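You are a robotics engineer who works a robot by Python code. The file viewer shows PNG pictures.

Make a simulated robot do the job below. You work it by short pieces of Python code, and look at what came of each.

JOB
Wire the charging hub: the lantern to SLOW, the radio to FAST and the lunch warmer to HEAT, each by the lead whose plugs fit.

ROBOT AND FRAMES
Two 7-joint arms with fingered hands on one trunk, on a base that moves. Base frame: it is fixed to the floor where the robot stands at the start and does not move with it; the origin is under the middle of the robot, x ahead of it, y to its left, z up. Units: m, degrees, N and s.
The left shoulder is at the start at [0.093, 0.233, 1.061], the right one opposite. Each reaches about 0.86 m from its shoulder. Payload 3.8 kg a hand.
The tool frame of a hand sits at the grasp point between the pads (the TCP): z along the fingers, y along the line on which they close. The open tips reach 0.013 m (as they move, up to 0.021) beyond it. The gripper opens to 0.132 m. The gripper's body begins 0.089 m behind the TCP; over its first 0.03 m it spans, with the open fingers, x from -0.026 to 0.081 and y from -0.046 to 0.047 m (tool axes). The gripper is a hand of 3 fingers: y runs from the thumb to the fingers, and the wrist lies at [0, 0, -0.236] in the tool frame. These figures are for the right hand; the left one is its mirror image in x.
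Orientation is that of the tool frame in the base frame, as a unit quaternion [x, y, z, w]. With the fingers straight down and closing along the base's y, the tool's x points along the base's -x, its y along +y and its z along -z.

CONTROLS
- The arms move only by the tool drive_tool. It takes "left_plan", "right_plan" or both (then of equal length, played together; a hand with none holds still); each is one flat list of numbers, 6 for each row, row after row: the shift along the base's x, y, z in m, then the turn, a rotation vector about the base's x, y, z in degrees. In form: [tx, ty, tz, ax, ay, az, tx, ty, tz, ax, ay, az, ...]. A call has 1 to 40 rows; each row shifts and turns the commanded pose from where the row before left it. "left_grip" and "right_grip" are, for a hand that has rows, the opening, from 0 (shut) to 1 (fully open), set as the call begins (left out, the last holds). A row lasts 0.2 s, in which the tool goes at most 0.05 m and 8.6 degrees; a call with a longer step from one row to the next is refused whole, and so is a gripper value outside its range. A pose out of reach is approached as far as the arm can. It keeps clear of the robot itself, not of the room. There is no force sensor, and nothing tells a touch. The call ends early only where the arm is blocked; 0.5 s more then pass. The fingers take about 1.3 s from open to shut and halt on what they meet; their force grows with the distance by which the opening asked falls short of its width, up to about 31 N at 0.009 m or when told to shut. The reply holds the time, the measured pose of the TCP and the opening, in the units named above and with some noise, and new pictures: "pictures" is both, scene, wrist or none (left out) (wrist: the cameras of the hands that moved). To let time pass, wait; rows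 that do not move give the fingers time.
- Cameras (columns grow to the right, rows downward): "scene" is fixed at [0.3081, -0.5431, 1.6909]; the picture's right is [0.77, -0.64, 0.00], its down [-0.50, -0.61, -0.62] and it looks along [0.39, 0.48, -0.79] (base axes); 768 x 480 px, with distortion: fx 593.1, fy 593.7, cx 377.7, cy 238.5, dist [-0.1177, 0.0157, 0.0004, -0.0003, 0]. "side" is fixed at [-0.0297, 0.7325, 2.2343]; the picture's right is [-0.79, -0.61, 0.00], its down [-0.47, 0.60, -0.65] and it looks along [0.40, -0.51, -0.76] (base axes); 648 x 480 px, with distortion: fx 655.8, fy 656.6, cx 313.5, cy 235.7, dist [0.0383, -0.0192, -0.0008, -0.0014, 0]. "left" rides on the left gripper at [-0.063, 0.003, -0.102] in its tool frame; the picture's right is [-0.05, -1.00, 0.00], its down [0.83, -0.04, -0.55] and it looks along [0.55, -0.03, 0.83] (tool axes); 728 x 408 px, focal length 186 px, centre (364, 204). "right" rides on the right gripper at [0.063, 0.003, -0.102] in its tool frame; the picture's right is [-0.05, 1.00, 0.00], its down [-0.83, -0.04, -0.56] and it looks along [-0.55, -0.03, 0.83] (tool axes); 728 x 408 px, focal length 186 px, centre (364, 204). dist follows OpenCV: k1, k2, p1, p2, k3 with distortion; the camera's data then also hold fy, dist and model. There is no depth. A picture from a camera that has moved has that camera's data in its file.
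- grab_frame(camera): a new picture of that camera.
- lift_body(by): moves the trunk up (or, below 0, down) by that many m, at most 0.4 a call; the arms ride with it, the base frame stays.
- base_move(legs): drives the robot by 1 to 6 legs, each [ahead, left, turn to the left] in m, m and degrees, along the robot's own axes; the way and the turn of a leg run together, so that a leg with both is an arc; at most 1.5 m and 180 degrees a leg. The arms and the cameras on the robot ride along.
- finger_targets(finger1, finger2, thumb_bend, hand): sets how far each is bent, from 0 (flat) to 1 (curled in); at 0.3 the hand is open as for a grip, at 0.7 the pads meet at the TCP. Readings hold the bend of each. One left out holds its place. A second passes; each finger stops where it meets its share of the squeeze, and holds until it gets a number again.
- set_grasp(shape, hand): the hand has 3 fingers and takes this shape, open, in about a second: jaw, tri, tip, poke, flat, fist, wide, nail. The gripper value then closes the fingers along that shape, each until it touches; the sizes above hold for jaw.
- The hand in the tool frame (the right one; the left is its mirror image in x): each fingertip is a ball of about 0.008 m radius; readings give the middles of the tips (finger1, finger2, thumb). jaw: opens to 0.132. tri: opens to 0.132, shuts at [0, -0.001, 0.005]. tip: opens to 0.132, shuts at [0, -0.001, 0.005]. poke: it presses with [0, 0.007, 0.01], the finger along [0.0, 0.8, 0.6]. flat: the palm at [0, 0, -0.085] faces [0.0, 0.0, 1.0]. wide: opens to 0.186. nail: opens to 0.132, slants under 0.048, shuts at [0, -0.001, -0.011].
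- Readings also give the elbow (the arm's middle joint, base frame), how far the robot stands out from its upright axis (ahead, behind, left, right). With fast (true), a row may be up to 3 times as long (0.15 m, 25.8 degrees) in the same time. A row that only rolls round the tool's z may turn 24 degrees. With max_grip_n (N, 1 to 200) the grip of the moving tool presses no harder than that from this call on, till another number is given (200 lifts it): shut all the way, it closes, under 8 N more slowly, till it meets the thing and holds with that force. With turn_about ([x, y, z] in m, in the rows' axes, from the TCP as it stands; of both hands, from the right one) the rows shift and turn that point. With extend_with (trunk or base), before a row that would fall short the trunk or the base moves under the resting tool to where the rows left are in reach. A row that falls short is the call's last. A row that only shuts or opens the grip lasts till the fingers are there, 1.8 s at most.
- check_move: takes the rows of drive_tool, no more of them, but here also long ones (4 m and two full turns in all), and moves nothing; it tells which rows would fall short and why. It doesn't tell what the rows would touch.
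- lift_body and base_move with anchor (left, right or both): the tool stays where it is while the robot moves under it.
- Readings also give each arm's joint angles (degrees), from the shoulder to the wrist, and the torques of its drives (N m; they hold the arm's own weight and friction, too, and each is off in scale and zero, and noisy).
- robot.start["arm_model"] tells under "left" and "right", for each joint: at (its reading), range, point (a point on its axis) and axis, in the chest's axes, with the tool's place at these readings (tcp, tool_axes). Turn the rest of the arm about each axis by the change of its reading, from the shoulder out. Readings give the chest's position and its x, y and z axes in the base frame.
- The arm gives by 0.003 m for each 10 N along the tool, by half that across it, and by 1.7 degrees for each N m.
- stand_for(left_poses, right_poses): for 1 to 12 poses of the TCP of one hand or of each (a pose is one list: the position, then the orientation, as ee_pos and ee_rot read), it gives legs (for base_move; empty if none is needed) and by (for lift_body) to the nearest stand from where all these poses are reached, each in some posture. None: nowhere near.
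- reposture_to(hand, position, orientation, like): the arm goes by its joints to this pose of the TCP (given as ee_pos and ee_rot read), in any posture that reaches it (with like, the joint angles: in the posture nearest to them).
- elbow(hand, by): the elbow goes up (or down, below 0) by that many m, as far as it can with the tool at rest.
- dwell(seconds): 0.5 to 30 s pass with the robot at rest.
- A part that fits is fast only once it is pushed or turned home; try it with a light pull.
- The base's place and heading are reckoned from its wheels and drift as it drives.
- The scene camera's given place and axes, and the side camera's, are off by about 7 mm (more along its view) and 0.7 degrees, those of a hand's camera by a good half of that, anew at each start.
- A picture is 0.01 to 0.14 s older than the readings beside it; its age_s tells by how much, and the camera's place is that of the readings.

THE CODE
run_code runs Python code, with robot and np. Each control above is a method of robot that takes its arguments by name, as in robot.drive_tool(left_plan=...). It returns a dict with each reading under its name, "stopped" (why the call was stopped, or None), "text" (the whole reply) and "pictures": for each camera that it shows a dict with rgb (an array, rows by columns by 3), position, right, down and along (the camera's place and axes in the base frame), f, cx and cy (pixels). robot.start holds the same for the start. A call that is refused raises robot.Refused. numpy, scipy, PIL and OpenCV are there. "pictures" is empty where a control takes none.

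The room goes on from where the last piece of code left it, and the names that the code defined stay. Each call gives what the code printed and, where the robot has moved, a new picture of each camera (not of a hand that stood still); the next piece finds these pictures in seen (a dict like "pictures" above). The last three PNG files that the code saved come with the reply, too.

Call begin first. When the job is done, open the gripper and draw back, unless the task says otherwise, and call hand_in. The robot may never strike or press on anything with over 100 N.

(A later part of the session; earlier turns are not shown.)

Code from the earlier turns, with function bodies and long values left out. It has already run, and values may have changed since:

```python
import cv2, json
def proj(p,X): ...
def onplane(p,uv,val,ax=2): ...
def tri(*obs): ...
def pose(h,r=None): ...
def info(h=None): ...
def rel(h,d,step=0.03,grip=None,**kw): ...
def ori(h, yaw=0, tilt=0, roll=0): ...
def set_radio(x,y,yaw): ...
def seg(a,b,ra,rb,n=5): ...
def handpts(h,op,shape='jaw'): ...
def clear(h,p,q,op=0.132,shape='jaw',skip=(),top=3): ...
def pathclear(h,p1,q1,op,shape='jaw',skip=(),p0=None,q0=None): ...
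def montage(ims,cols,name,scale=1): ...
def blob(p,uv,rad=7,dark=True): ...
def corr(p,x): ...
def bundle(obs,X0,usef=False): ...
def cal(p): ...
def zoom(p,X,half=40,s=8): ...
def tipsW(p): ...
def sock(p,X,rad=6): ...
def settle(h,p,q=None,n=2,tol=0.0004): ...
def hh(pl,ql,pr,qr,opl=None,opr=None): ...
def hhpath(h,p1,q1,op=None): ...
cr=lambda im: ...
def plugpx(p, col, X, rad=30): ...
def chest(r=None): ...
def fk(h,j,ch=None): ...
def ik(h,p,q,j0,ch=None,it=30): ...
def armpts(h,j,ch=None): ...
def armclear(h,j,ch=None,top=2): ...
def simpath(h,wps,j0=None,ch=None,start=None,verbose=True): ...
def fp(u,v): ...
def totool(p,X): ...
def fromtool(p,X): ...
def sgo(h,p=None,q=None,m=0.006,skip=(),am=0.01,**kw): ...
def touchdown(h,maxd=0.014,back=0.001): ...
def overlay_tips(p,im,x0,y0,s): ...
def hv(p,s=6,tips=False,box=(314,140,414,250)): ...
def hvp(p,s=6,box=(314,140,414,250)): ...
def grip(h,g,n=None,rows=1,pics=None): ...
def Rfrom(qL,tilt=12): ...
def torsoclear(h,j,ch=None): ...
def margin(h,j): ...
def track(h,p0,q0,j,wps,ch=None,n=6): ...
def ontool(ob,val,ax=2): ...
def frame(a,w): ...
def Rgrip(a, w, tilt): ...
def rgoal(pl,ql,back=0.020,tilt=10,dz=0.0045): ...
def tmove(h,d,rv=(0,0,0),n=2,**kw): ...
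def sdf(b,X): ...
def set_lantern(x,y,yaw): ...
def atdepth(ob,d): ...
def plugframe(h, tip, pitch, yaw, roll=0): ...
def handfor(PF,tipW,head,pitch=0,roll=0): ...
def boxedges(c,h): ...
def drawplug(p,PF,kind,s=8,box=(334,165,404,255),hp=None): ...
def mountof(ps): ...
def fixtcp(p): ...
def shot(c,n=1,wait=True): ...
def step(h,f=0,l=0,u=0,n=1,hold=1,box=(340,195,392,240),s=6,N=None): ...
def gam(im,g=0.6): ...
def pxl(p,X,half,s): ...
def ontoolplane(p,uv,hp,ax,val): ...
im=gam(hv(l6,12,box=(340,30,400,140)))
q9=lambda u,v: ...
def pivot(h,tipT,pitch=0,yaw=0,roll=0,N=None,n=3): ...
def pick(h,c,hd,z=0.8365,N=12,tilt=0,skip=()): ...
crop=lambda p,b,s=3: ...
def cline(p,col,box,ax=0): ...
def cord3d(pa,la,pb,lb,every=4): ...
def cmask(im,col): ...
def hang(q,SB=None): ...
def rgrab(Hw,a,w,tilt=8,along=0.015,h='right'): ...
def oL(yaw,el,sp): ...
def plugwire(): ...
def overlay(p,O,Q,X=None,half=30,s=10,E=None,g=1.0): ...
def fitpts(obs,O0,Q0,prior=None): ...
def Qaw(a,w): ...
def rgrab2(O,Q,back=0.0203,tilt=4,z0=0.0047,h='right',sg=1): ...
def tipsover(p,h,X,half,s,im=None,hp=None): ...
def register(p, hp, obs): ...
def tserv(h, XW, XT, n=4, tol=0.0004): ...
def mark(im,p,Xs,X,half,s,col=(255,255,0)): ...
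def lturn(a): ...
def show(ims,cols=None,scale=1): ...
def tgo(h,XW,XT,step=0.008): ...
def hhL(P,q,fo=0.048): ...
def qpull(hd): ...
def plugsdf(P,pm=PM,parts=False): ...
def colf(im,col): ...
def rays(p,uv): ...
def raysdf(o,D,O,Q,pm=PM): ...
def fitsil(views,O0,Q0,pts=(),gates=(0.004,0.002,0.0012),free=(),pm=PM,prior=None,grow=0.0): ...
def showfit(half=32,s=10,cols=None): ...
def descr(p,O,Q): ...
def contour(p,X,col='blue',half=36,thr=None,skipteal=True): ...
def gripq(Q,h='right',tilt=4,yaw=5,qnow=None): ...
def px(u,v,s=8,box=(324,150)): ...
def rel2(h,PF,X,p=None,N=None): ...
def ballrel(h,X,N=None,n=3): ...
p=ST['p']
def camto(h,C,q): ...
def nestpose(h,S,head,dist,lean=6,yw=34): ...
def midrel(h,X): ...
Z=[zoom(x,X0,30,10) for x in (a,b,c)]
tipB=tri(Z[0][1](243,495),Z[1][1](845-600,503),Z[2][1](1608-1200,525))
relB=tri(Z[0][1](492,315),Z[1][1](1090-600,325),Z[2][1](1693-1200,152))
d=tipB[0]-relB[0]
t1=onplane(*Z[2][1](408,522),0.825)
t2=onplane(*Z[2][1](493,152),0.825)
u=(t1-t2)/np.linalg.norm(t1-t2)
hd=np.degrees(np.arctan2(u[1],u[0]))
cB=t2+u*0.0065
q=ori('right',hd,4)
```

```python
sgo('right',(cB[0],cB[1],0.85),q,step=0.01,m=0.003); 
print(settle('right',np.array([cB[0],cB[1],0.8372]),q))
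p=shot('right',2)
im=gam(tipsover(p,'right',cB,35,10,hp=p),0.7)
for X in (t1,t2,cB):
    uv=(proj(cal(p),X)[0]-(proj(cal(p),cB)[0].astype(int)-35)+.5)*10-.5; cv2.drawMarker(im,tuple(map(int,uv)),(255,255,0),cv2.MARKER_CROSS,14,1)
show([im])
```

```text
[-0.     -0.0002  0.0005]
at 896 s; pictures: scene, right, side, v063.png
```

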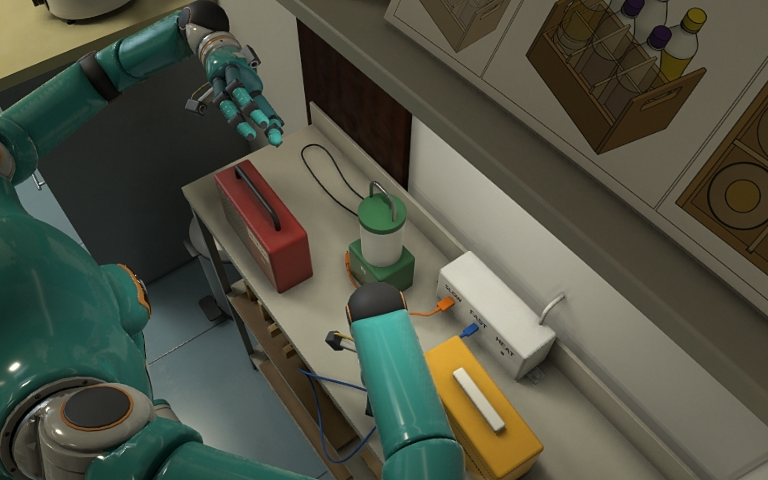

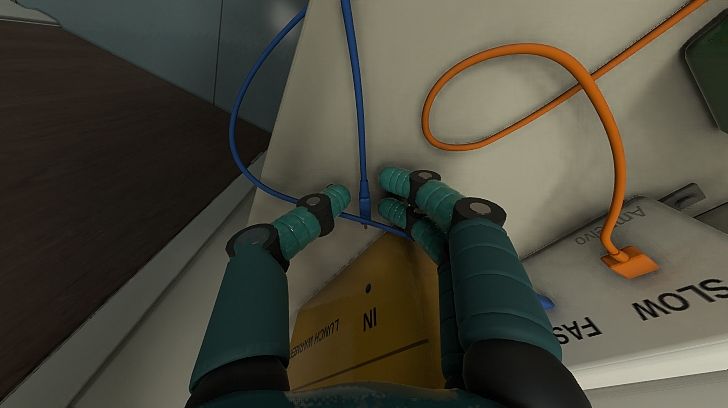

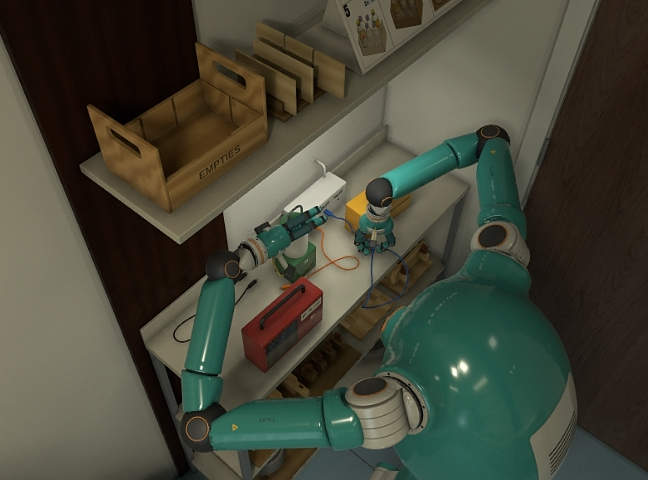

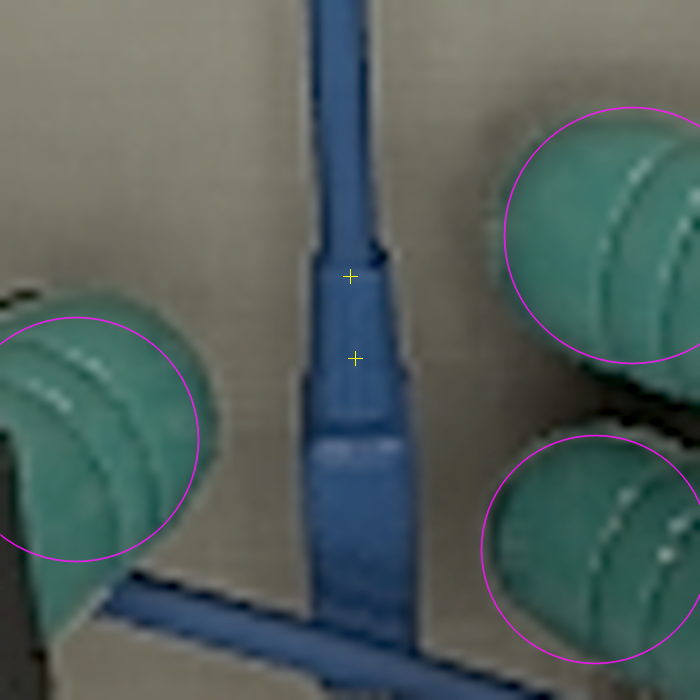

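```python
c2_=cB+u*0.0045
print(settle('right',np.array([c2_[0],c2_[1],0.8365]),q))
grip('right',0,8); p=shot('right',1)
rel('right',list(-u*0.02+[0,0,0.001]),step=0.005); p2=shot('right',1)
rel('right',list(-u*0.02+[0.005,0,0.001]),step=0.006); p3=shot('right',1)
show([gam(hv(x,4,box=(289,120,439,270)),0.7) for x in (p,p2,p3)])
```

```text
[-0.0011 -0.0009  0.0008]
grip 0.0002 [[0.012, 0.009, 0.0058], [-0.0114, 0.0099, 0.0054], [0.0001, -0.01, 0.0036]] [0.69, 0.68, 0.7]
at 903 s; pictures: scene, right, side, v064.png
```

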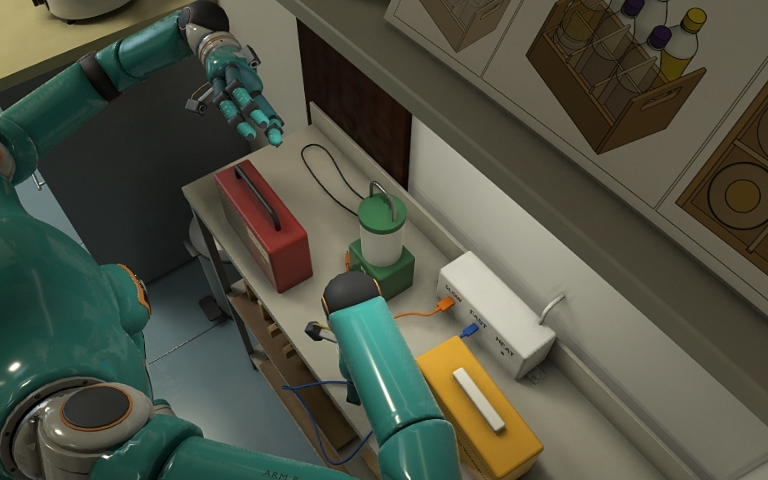

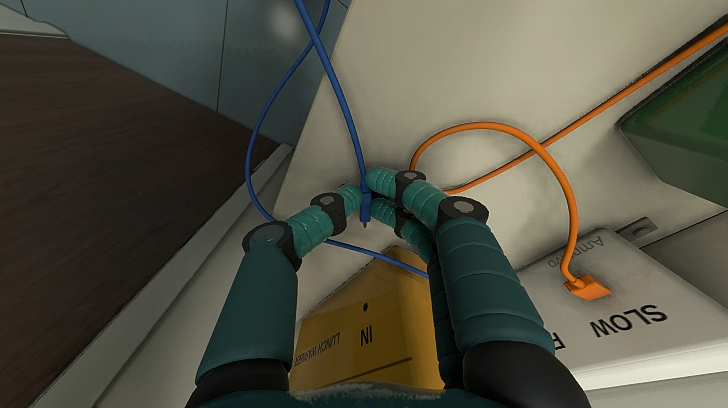

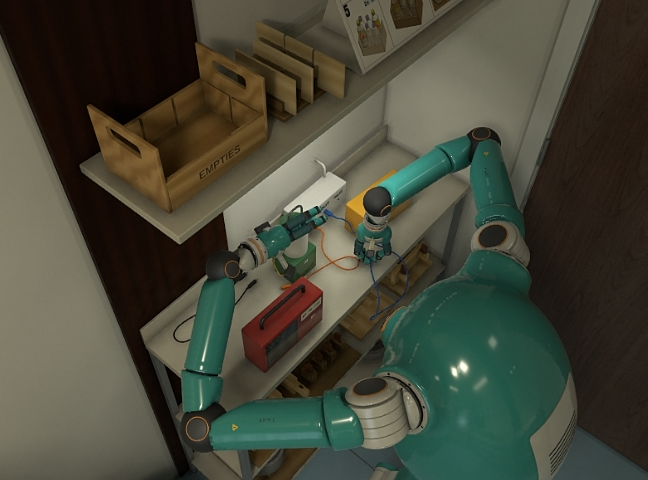

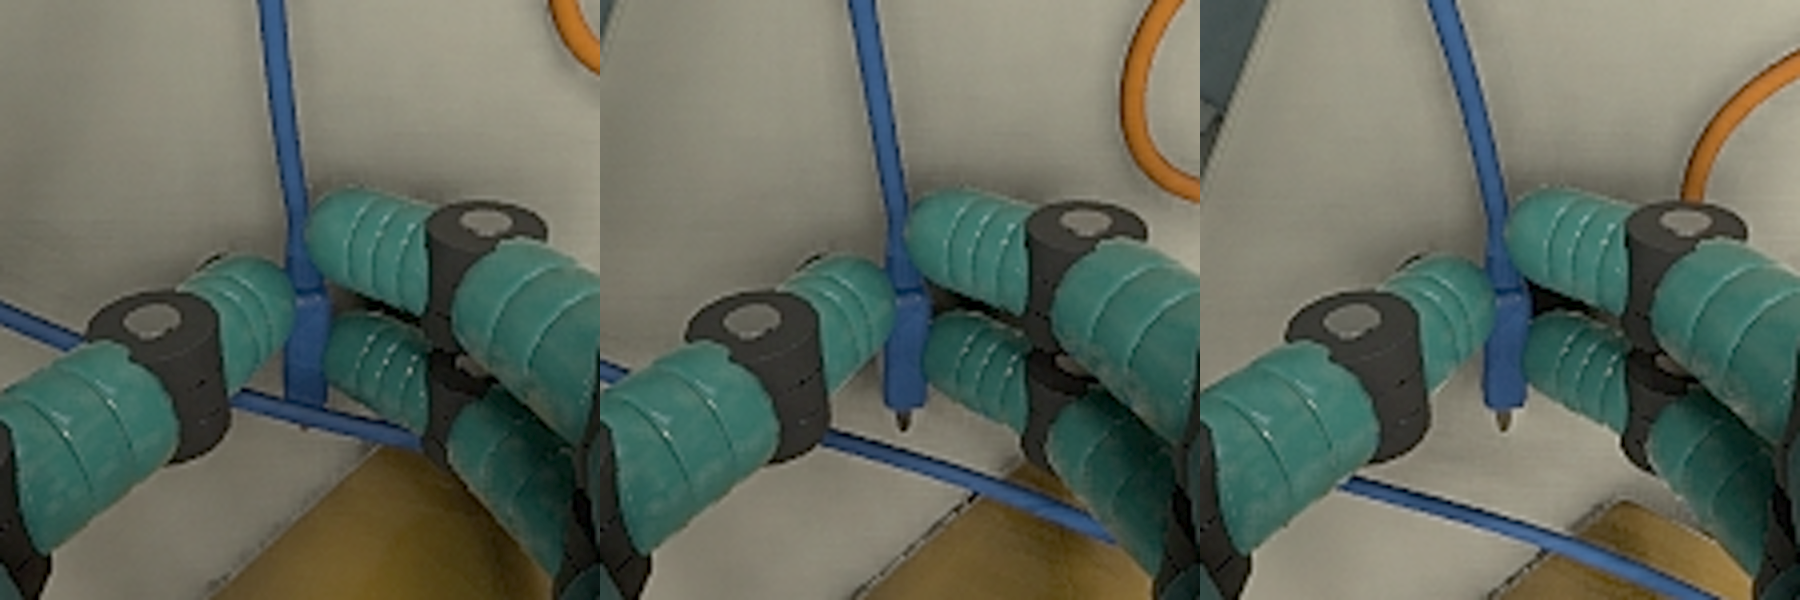

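```python
grip('right',0,12); p0=shot('right',1)
rel('right',[0,0.005,0.03],step=0.008); p1=shot('right',1)
sgo('right',(0.53,-0.225,0.93),ori('right',-70,0),step=0.012,astep=4); p2=shot('right',1)
sgo('right',(0.53,-0.22,1.0),ori('right',-85,0),step=0.012,astep=4); p3=shot('right',1)
show([gam(hv(x,3,box=(289,120,439,270)),0.7) for x in (p0,p1,p2,p3)])
```

```text
grip 0.0009 [[0.0112, 0.0081, 0.0046], [-0.0114, 0.0099, 0.0054], [-0.0001, -0.0095, 0.0044]] [0.7, 0.69, 0.7]
at 911 s; pictures: scene, right, side, v065.png
```

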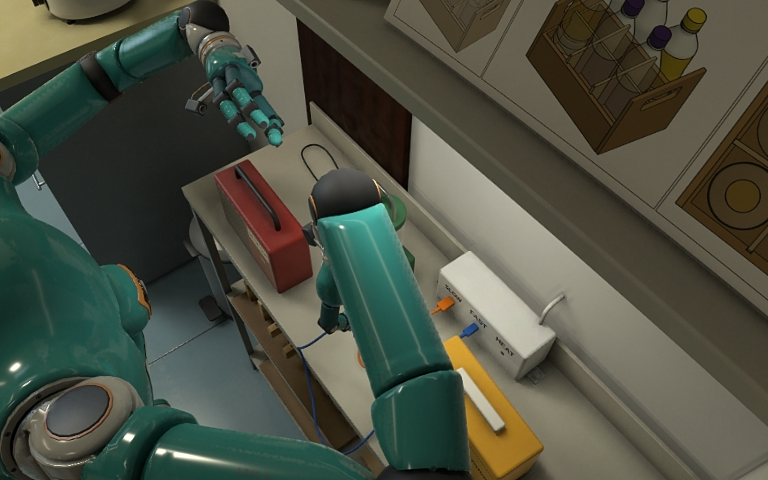

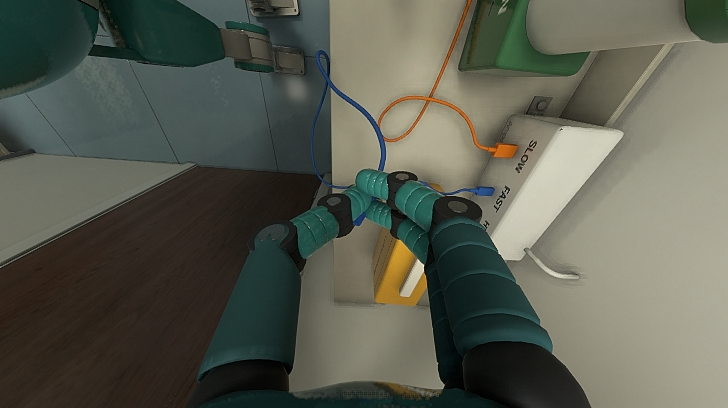

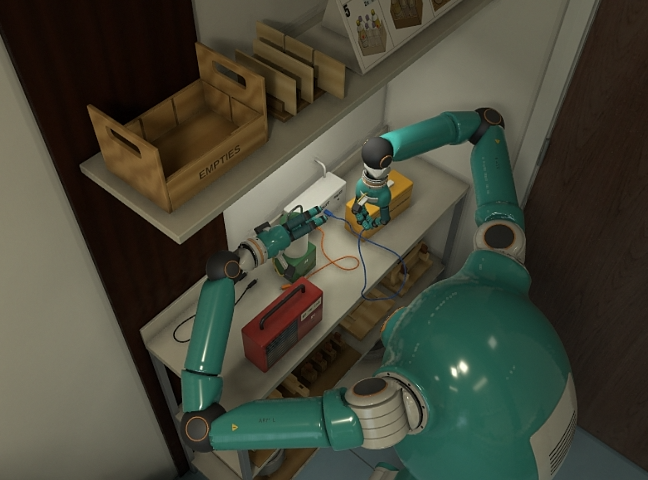

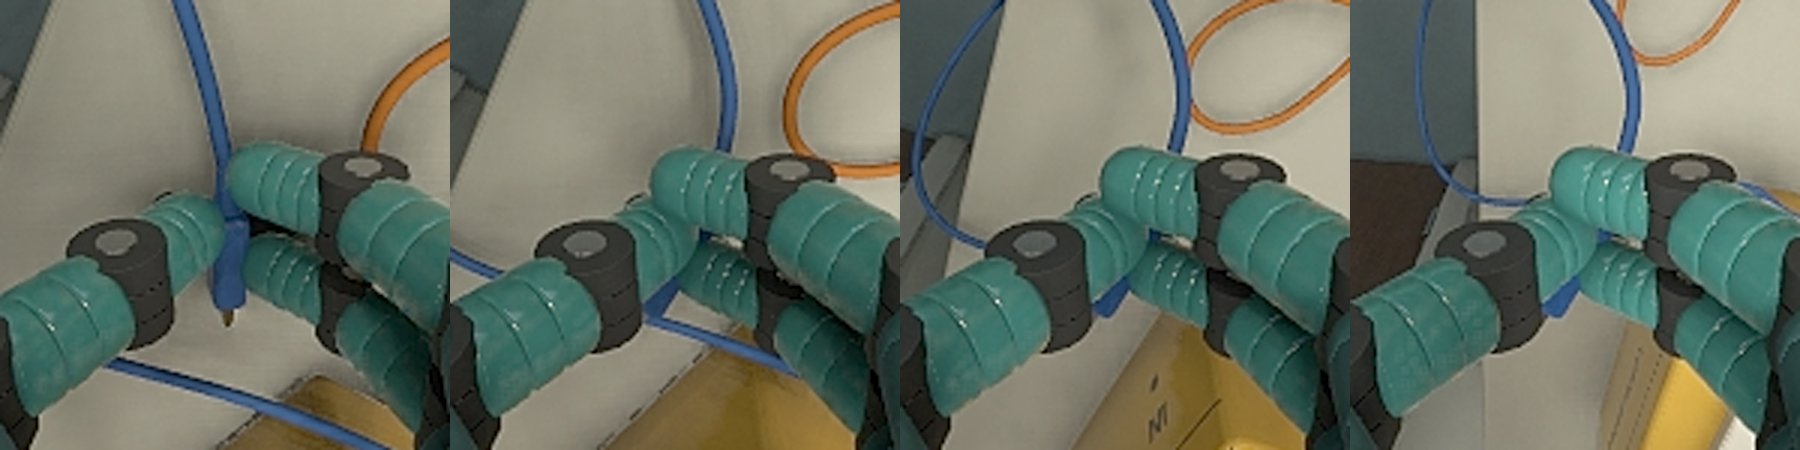

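```python
sgo('right',(0.555,-0.21,1.06),ori('right',-70,0),step=0.012,astep=4)
q=ori('left',-95,60); print(simpath('left',[(np.array([0.54,-0.07,1.08]),q)],verbose=False))
sgo('left',(0.54,-0.07,1.08),q,step=0.02,grip=0.3)
pr=shot('right',2); pl=shot('left',2); info()
show([gam(hv(pr,3,box=(264,50,464,250)),0.7),gam(zoom(pl,pose('right')[0],100,3)[0],0.7)])
```

```text
(array([  85.0754,   50.2675,  -37.5303,  118.0589,  103.5347,  -58.1197,
       -104.2651]), np.float64(6.701980318669968e-06), (0.122, 'shelf'))
left pos [ 0.5406 -0.0706  1.0807] z [-0.078  -0.8637 -0.498 ] y [-0.996   0.0899  0.0002] open 0.0381 bend [0.58, 0.58, 0.59] 
   j [84.0, 49.5, -36.5, 117.6, 103.3, -59.2, -104.9] elb [0.4869, 0.3916, 1.0613] t 916.3
right pos [ 0.5551 -0.2097  1.0613] z [ 0.  0. -1.] y [0.94   0.3412 0.    ] open 0.0 bend [0.72, 0.71, 0.73] 
   j [110.1, 77.2, -58.0, 115.8, 111.9, -103.6, 48.5] elb [0.4225, -0.466, 1.2144] t 916.3
at 916 s; pictures: scene, right, left, side, v066.png
```

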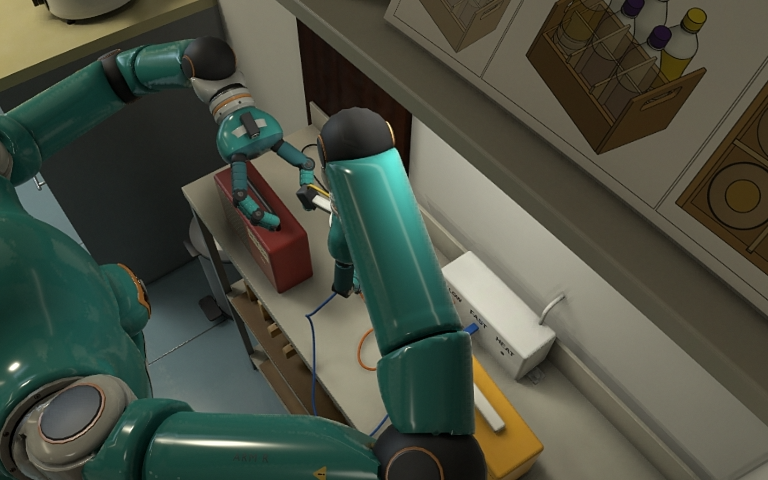

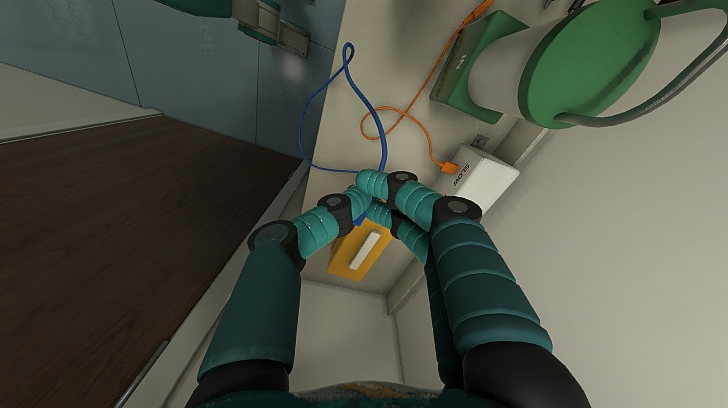

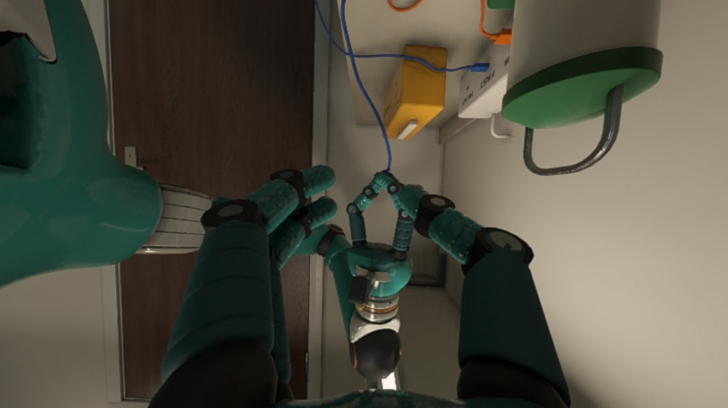

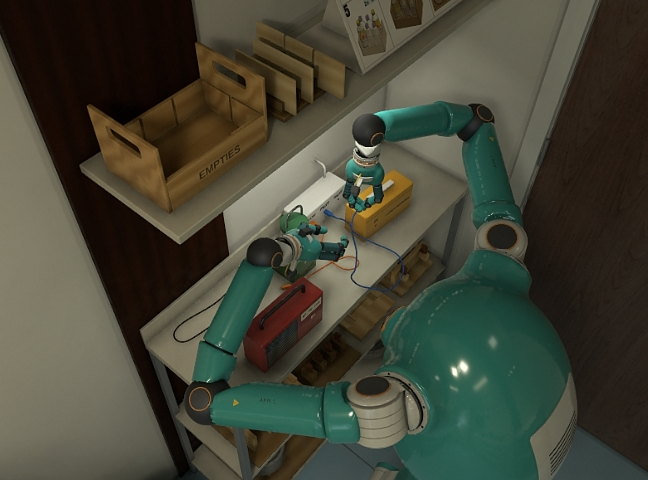

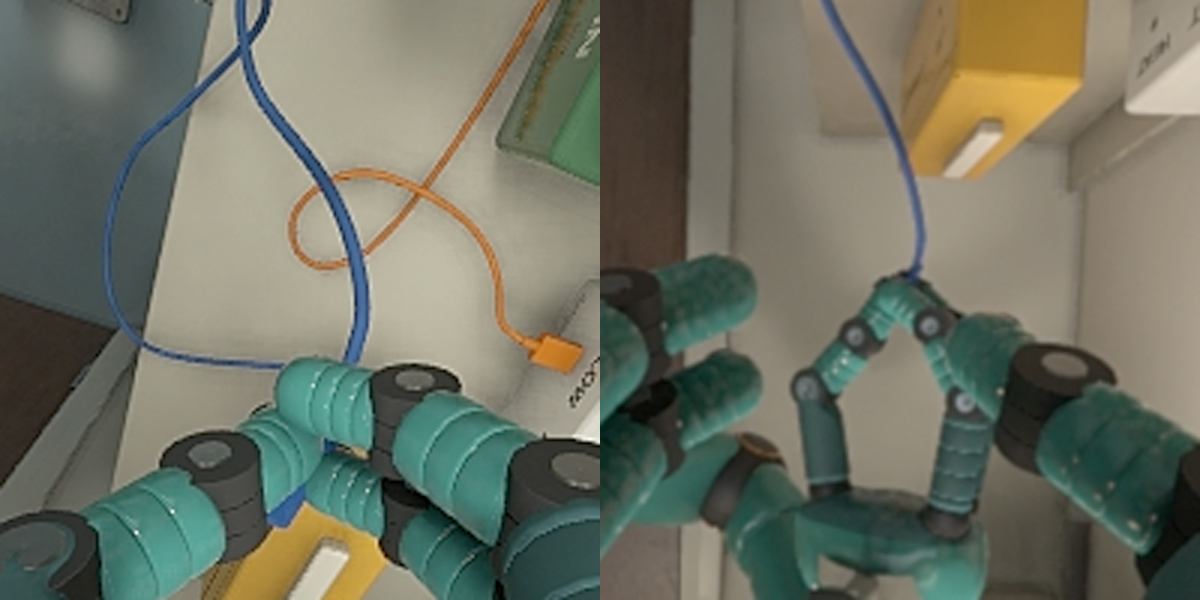

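```python
sgo('left',(0.49,-0.10,1.06),ori('left',-85,60),step=0.02); pa=shot('left',2)
sgo('left',(0.585,-0.10,1.07),ori('left',-100,60),step=0.02); pb=shot('left',2)
Xc=pose('right')[0]+[0,0.02,-0.04]
Za=zoom(pa,Xc,70,6); Zb=zoom(pb,Xc,70,6)
print(proj(cal(pa),Xc),proj(cal(pb),Xc))
show([gam(Za[0],0.7),gam(Zb[0],0.7)])
```

```text
[[414.076  159.7383]] [[352.7995 152.8522]]
at 920 s; pictures: scene, left, side, v067.png
```

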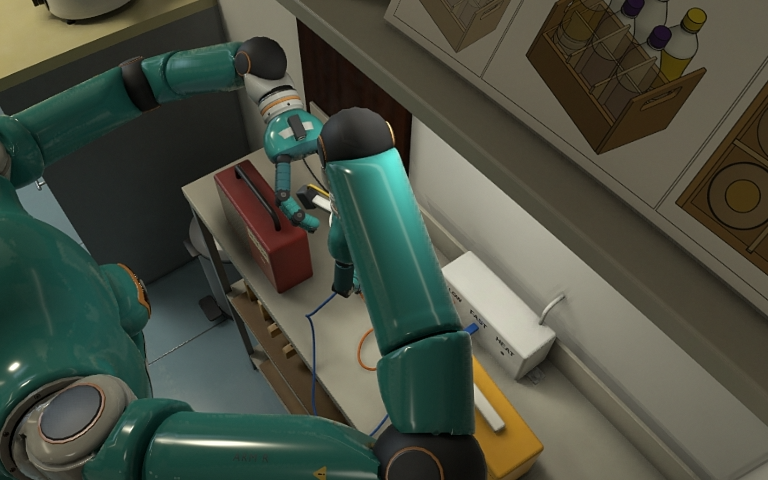

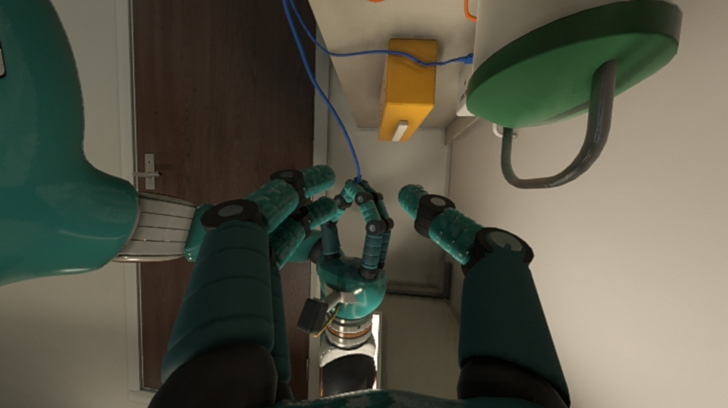

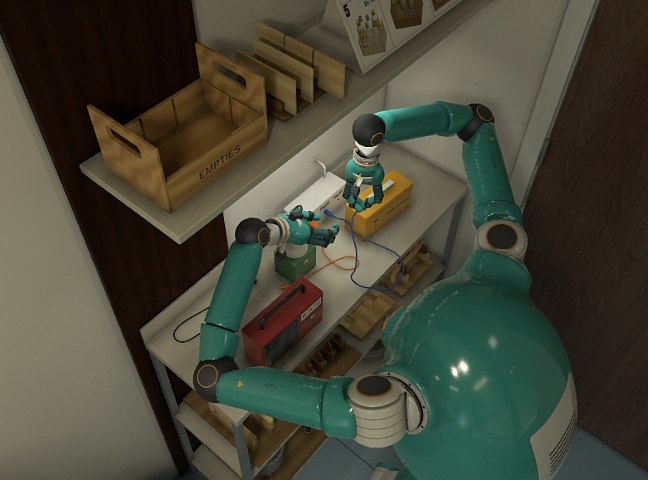

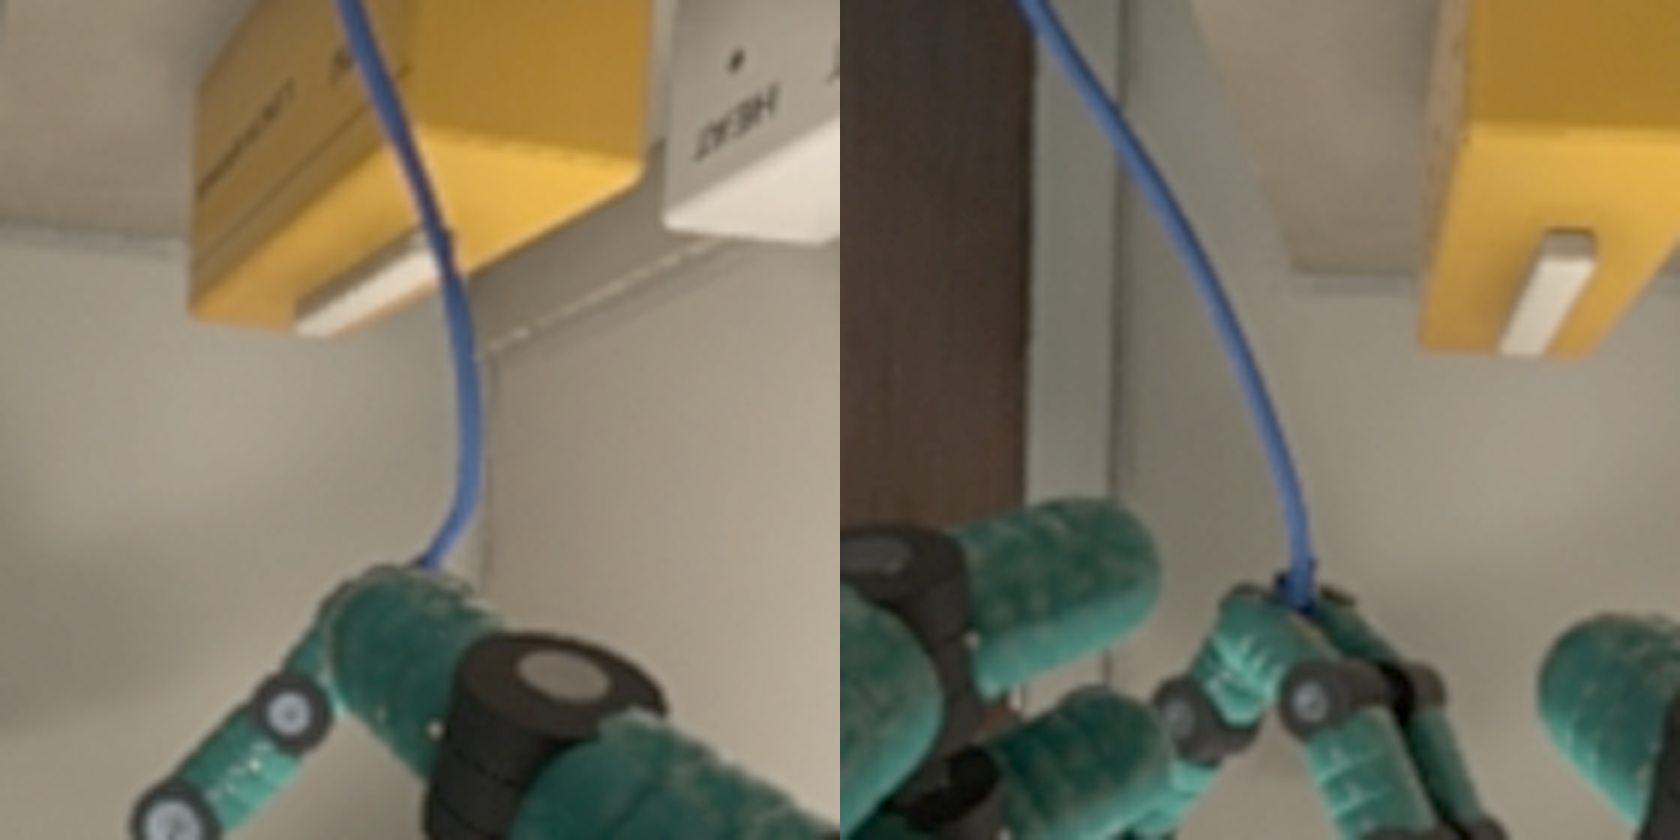

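```python
from scipy.interpolate import splprep,splev
def curve(m,pts,n=200):
    P=np.array([m(u,v)[1] for u,v in pts]); t,_=splprep(P.T,s=0.1*len(P),k=min(3,len(P)-1)); return np.array(splev(np.linspace(0,1,n),t)).T
la=curve(Za[1],[(428,562),(450,535),(467,500),(471,440),(464,360),(448,270),(420,185),(385,100),(346,5)])
lb=curve(Zb[1],[(461,600),(461,550),(452,500),(425,425),(395,350),(360,275),(320,205),(270,130),(192,8)],400)
C=cord3d(pa,la,pb,lb,every=10); s_=np.r_[0,np.cumsum(np.linalg.norm(np.diff(C[:,:3],axis=0),axis=1))]
T=np.gradient(C[:,:3],axis=0); T/=np.linalg.norm(T,axis=1)[:,None]
for c_,s1,t_ in zip(C,s_,T): print(c_.round(4),round(s1,3),'head',round(np.degrees(np.arctan2(-t_[1],-t_[0]))),'droop',round(np.degrees(np.arcsin(-t_[2]))))
print(pose('right')[0])
```

```text
[ 0.5609 -0.1972  1.0463  0.0001] 0.0 head -93 droop 33
[ 0.5613 -0.1904  1.0418  0.    ] 0.008 head -91 droop 36
[ 0.5611 -0.1851  1.0373  0.0001] 0.015 head -86 droop 43
[ 0.5605 -0.1809  1.0328  0.    ] 0.021 head -78 droop 50
[ 0.5595 -0.1775  1.0282  0.0001] 0.027 head -70 droop 54
[ 0.5581 -0.1745  1.0236  0.    ] 0.033 head -61 droop 56
[ 0.5565 -0.1721  1.019   0.0001] 0.038 head -53 droop 57
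[ 0.5547 -0.1699  1.0146  0.0001] 0.043 head -48 droop 57
[ 0.5526 -0.1678  1.0103  0.0001] 0.049 head -43 droop 57
[ 0.5506 -0.1661  1.0062  0.0001] 0.054 head -40 droop 55
[ 0.5483 -0.1642  1.0021  0.    ] 0.059 head -37 droop 54
[ 0.546  -0.1627  0.9982  0.0001] 0.063 head -35 droop 54
[ 0.5436 -0.161   0.9944  0.0001] 0.068 head -33 droop 53
[ 0.5412 -0.1596  0.9907  0.0001] 0.073 head -28 droop 54
[ 0.5389 -0.1585  0.9871  0.0001] 0.077 head -27 droop 53
[ 0.5365 -0.1572  0.9836  0.    ] 0.082 head -26 droop 53
[ 0.5341 -0.1562  0.9802  0.0001] 0.086 head -25 droop 52
[ 0.5317 -0.1549  0.9768  0.0001] 0.09 head -25 droop 52
[ 0.5294 -0.154   0.9735  0.0001] 0.094 head -21 droop 54
[ 0.5272 -0.1532  0.9702  0.0001] 0.098 head -19 droop 54
[ 0.5551 -0.2096  1.0613]
at 920 s; pictures: none, as the robot has not moved
```

```python
sgo('left',(0.53,-0.04,1.10),ori('left',-90,75),step=0.02)
sgo('right',(0.575,-0.20,1.09),ori('right',-20,0),step=0.012,astep=4); p1=shot('right',1)
sgo('right',(0.58,-0.19,1.10),ori('right',25,0),step=0.012,astep=4); p2=shot('right',1)
for sp in (-55,55): print(sp,oL(-90,5,sp).apply([1,0,0]).round(2))
for sp in (-180,-135,-90,-55,0,55,90,135,180):
    print(sp,simpath('left',[(np.array([0.54,-0.10,1.08]),oL(-90,5,s)) for s in np.linspace(0,sp,4)],verbose=False))
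pl=shot('left',2)
show([gam(hv(x,3,box=(264,70,464,270)),0.7) for x in (p1,p2)]+[gam(zoom(pl,pose('right')[0],100,3)[0],0.7)])
```

```text
Traceback (most recent call last):
  File "code222", line 2, in <module>
    sgo('right',(0.575,-0.20,1.09),ori('right',-20,0),step=0.012,astep=4); p1=shot('right',1)
    ~~~^^^^^^^^^^^^^^^^^^^^^^^^^^^^^^^^^^^^^^^^^^^^^^^^^^^^^^^^^^^^^^^^^^
  File "code38", line 7, in sgo
    if c[0]<m: raise Exception('too close %s'%(c,))
               ^^^^^^^^^^^^^^^^^^^^^^^^^^^^^^^^^^^^
Exception: too close (-0.003, 'shelf')
at 921 s; pictures: scene, left, side
```

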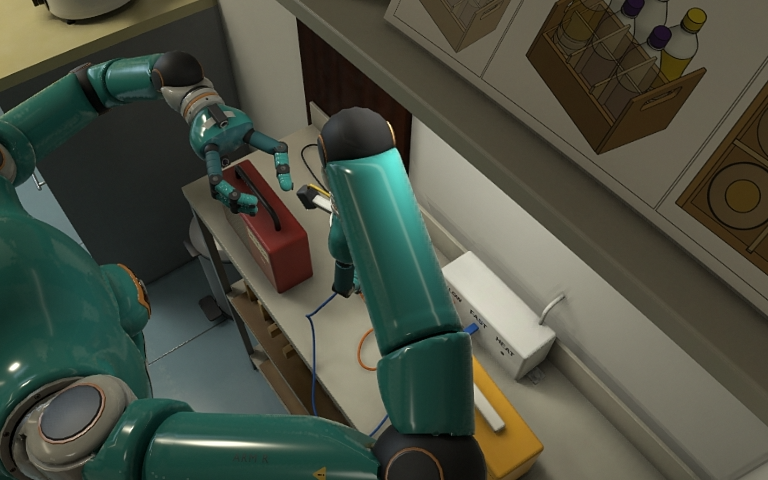

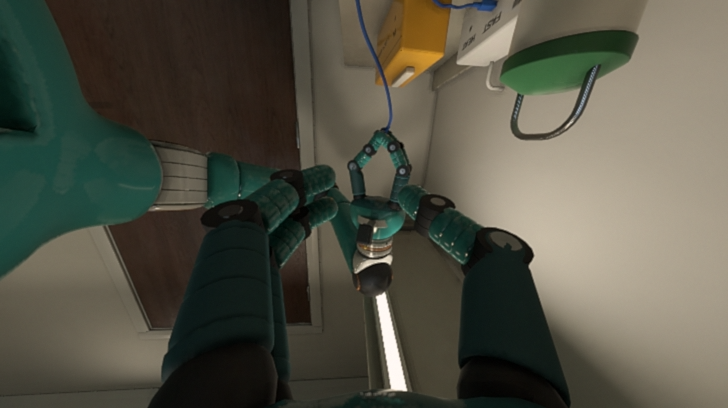

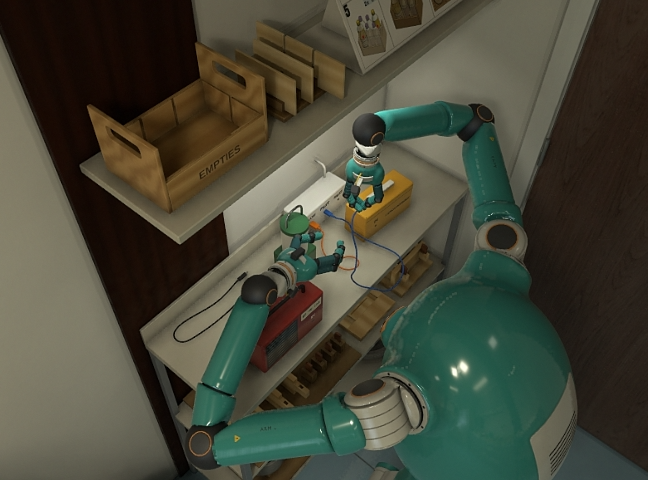

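```python
sgo('right',(0.575,-0.20,1.062),ori('right',-20,-5),step=0.012,astep=4); p1=shot('right',1)
sgo('right',(0.58,-0.19,1.068),ori('right',25,-15),step=0.012,astep=4); p2=shot('right',1)
for sp in (-55,55): print(sp,oL(-90,15,sp).apply([1,0,0]).round(2))
for sp in (-180,-135,-90,-55,0,55,90,135,180):
    print(sp,simpath('left',[(np.array([0.54,-0.10,1.08]),oL(-90,15,s)) for s in np.linspace(0,sp,4)],verbose=False))
pl=shot('left',2)
show([gam(hv(x,3,box=(264,70,464,270)),0.7) for x in (p1,p2)]+[gam(zoom(pl,pose('right')[0],100,3)[0],0.7)])
```

```text
-55 [ 0.82 -0.15  0.55]
55 [-0.82 -0.15  0.55]
-180 (array([ 81.9802,  53.1414, -47.2048, 122.7613,  97.869 , -32.4343,
        77.4009]), np.float64(0.0001518293383767352), (0.094, 'rhandle'))
-135 (array([ 79.947 ,  51.4   , -44.4218, 122.6702,  96.2239, -35.0749,
        32.9907]), np.float64(0.00010827884393491716), (0.092, 'rhandle'))
-90 (array([ 78.4232,  49.95  , -42.2921, 122.5966,  95.0063, -37.1906,
       -11.6526]), np.float64(6.965301844657755e-05), (0.091, 'rhandle'))
-55 (array([ 77.492 ,  48.9942, -40.9674, 122.5507,  94.2604, -38.5502,
       -46.4658]), np.float64(4.158922344927814e-05), (0.09, 'rhandle'))
0 (array([  76.3602,   47.7465,  -39.3333,  122.515 ,   93.32  ,  -40.2917,
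       -101.252 ]), np.float64(0.00018182366412324553), (0.089, 'rhandle'))
55 (array([  75.5041,   46.7592,  -38.077 ,  122.4665,   92.634 ,  -41.6383,
       -156.128 ]), np.float64(3.966893529900658e-05), (0.087, 'rhandle'))
90 (array([ 133.9001,   61.6187, -112.1338,  123.3503,   66.5322,   17.2791,
       -145.9064]), np.float64(0.02776413428297498), (0.085, 'shelf'))
135 (array([ 123.516 ,   63.8385,  -99.2974,  123.554 ,   42.3887,   10.0572,
       -169.5797]), np.float64(0.00019912483729589908), (0.09, 'shelf'))
180 (array([ 114.9232,   64.2864,  -88.7758,  123.5846,   -2.3155,    7.5645,
       -171.9919]), np.float64(0.0001368756878979749), (0.11, 'shelf'))
at 929 s; pictures: scene, right, side, v068.png
```

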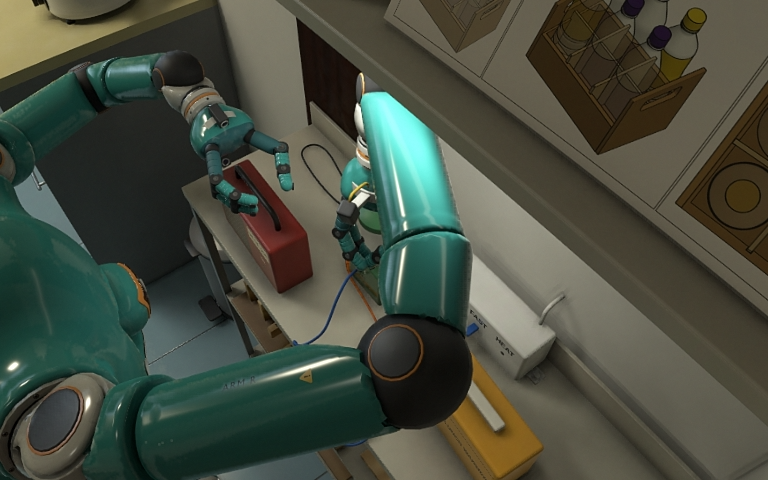

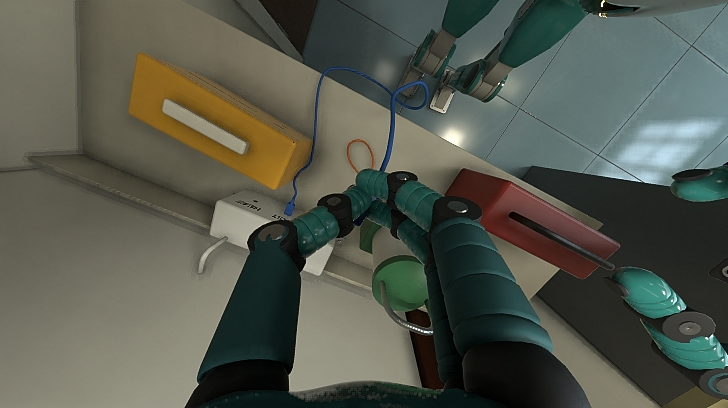

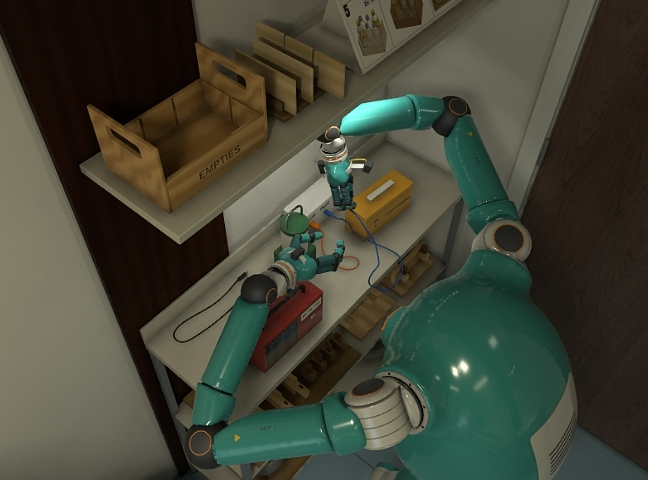

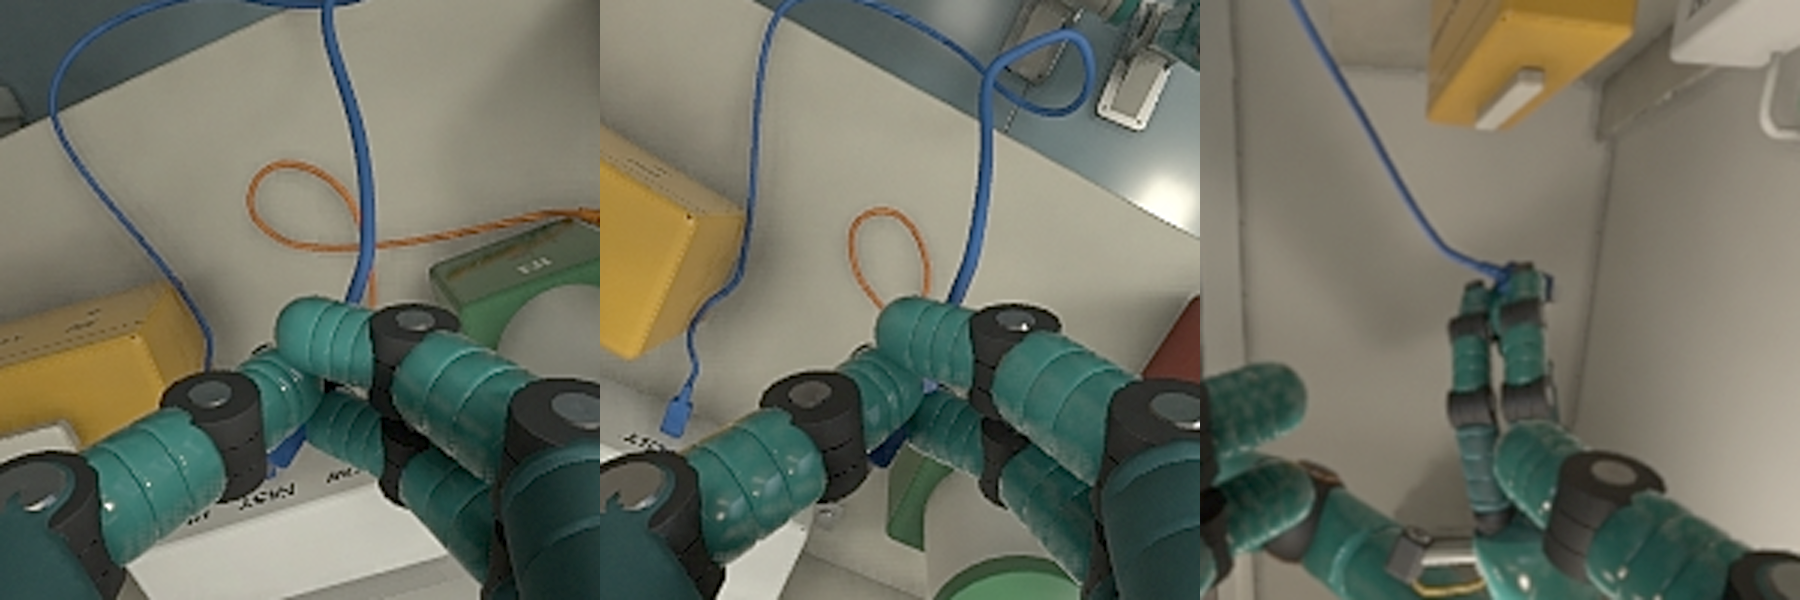

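```python
q=oL(-90,18,-35)
sgo('left',(0.51,-0.11,1.08),q,step=0.02); pa=shot('left',2)
sgo('left',(0.56,-0.115,1.045),q,step=0.015); pb=shot('left',2)
Xc=np.array([0.54,-0.19,1.03])
Za=zoom(pa,Xc,70,6); Zb=zoom(pb,Xc,70,6)
show([gam(Za[0],0.7),gam(Zb[0],0.7)])
```

```text
at 933 s; pictures: scene, left, side, v069.png
```

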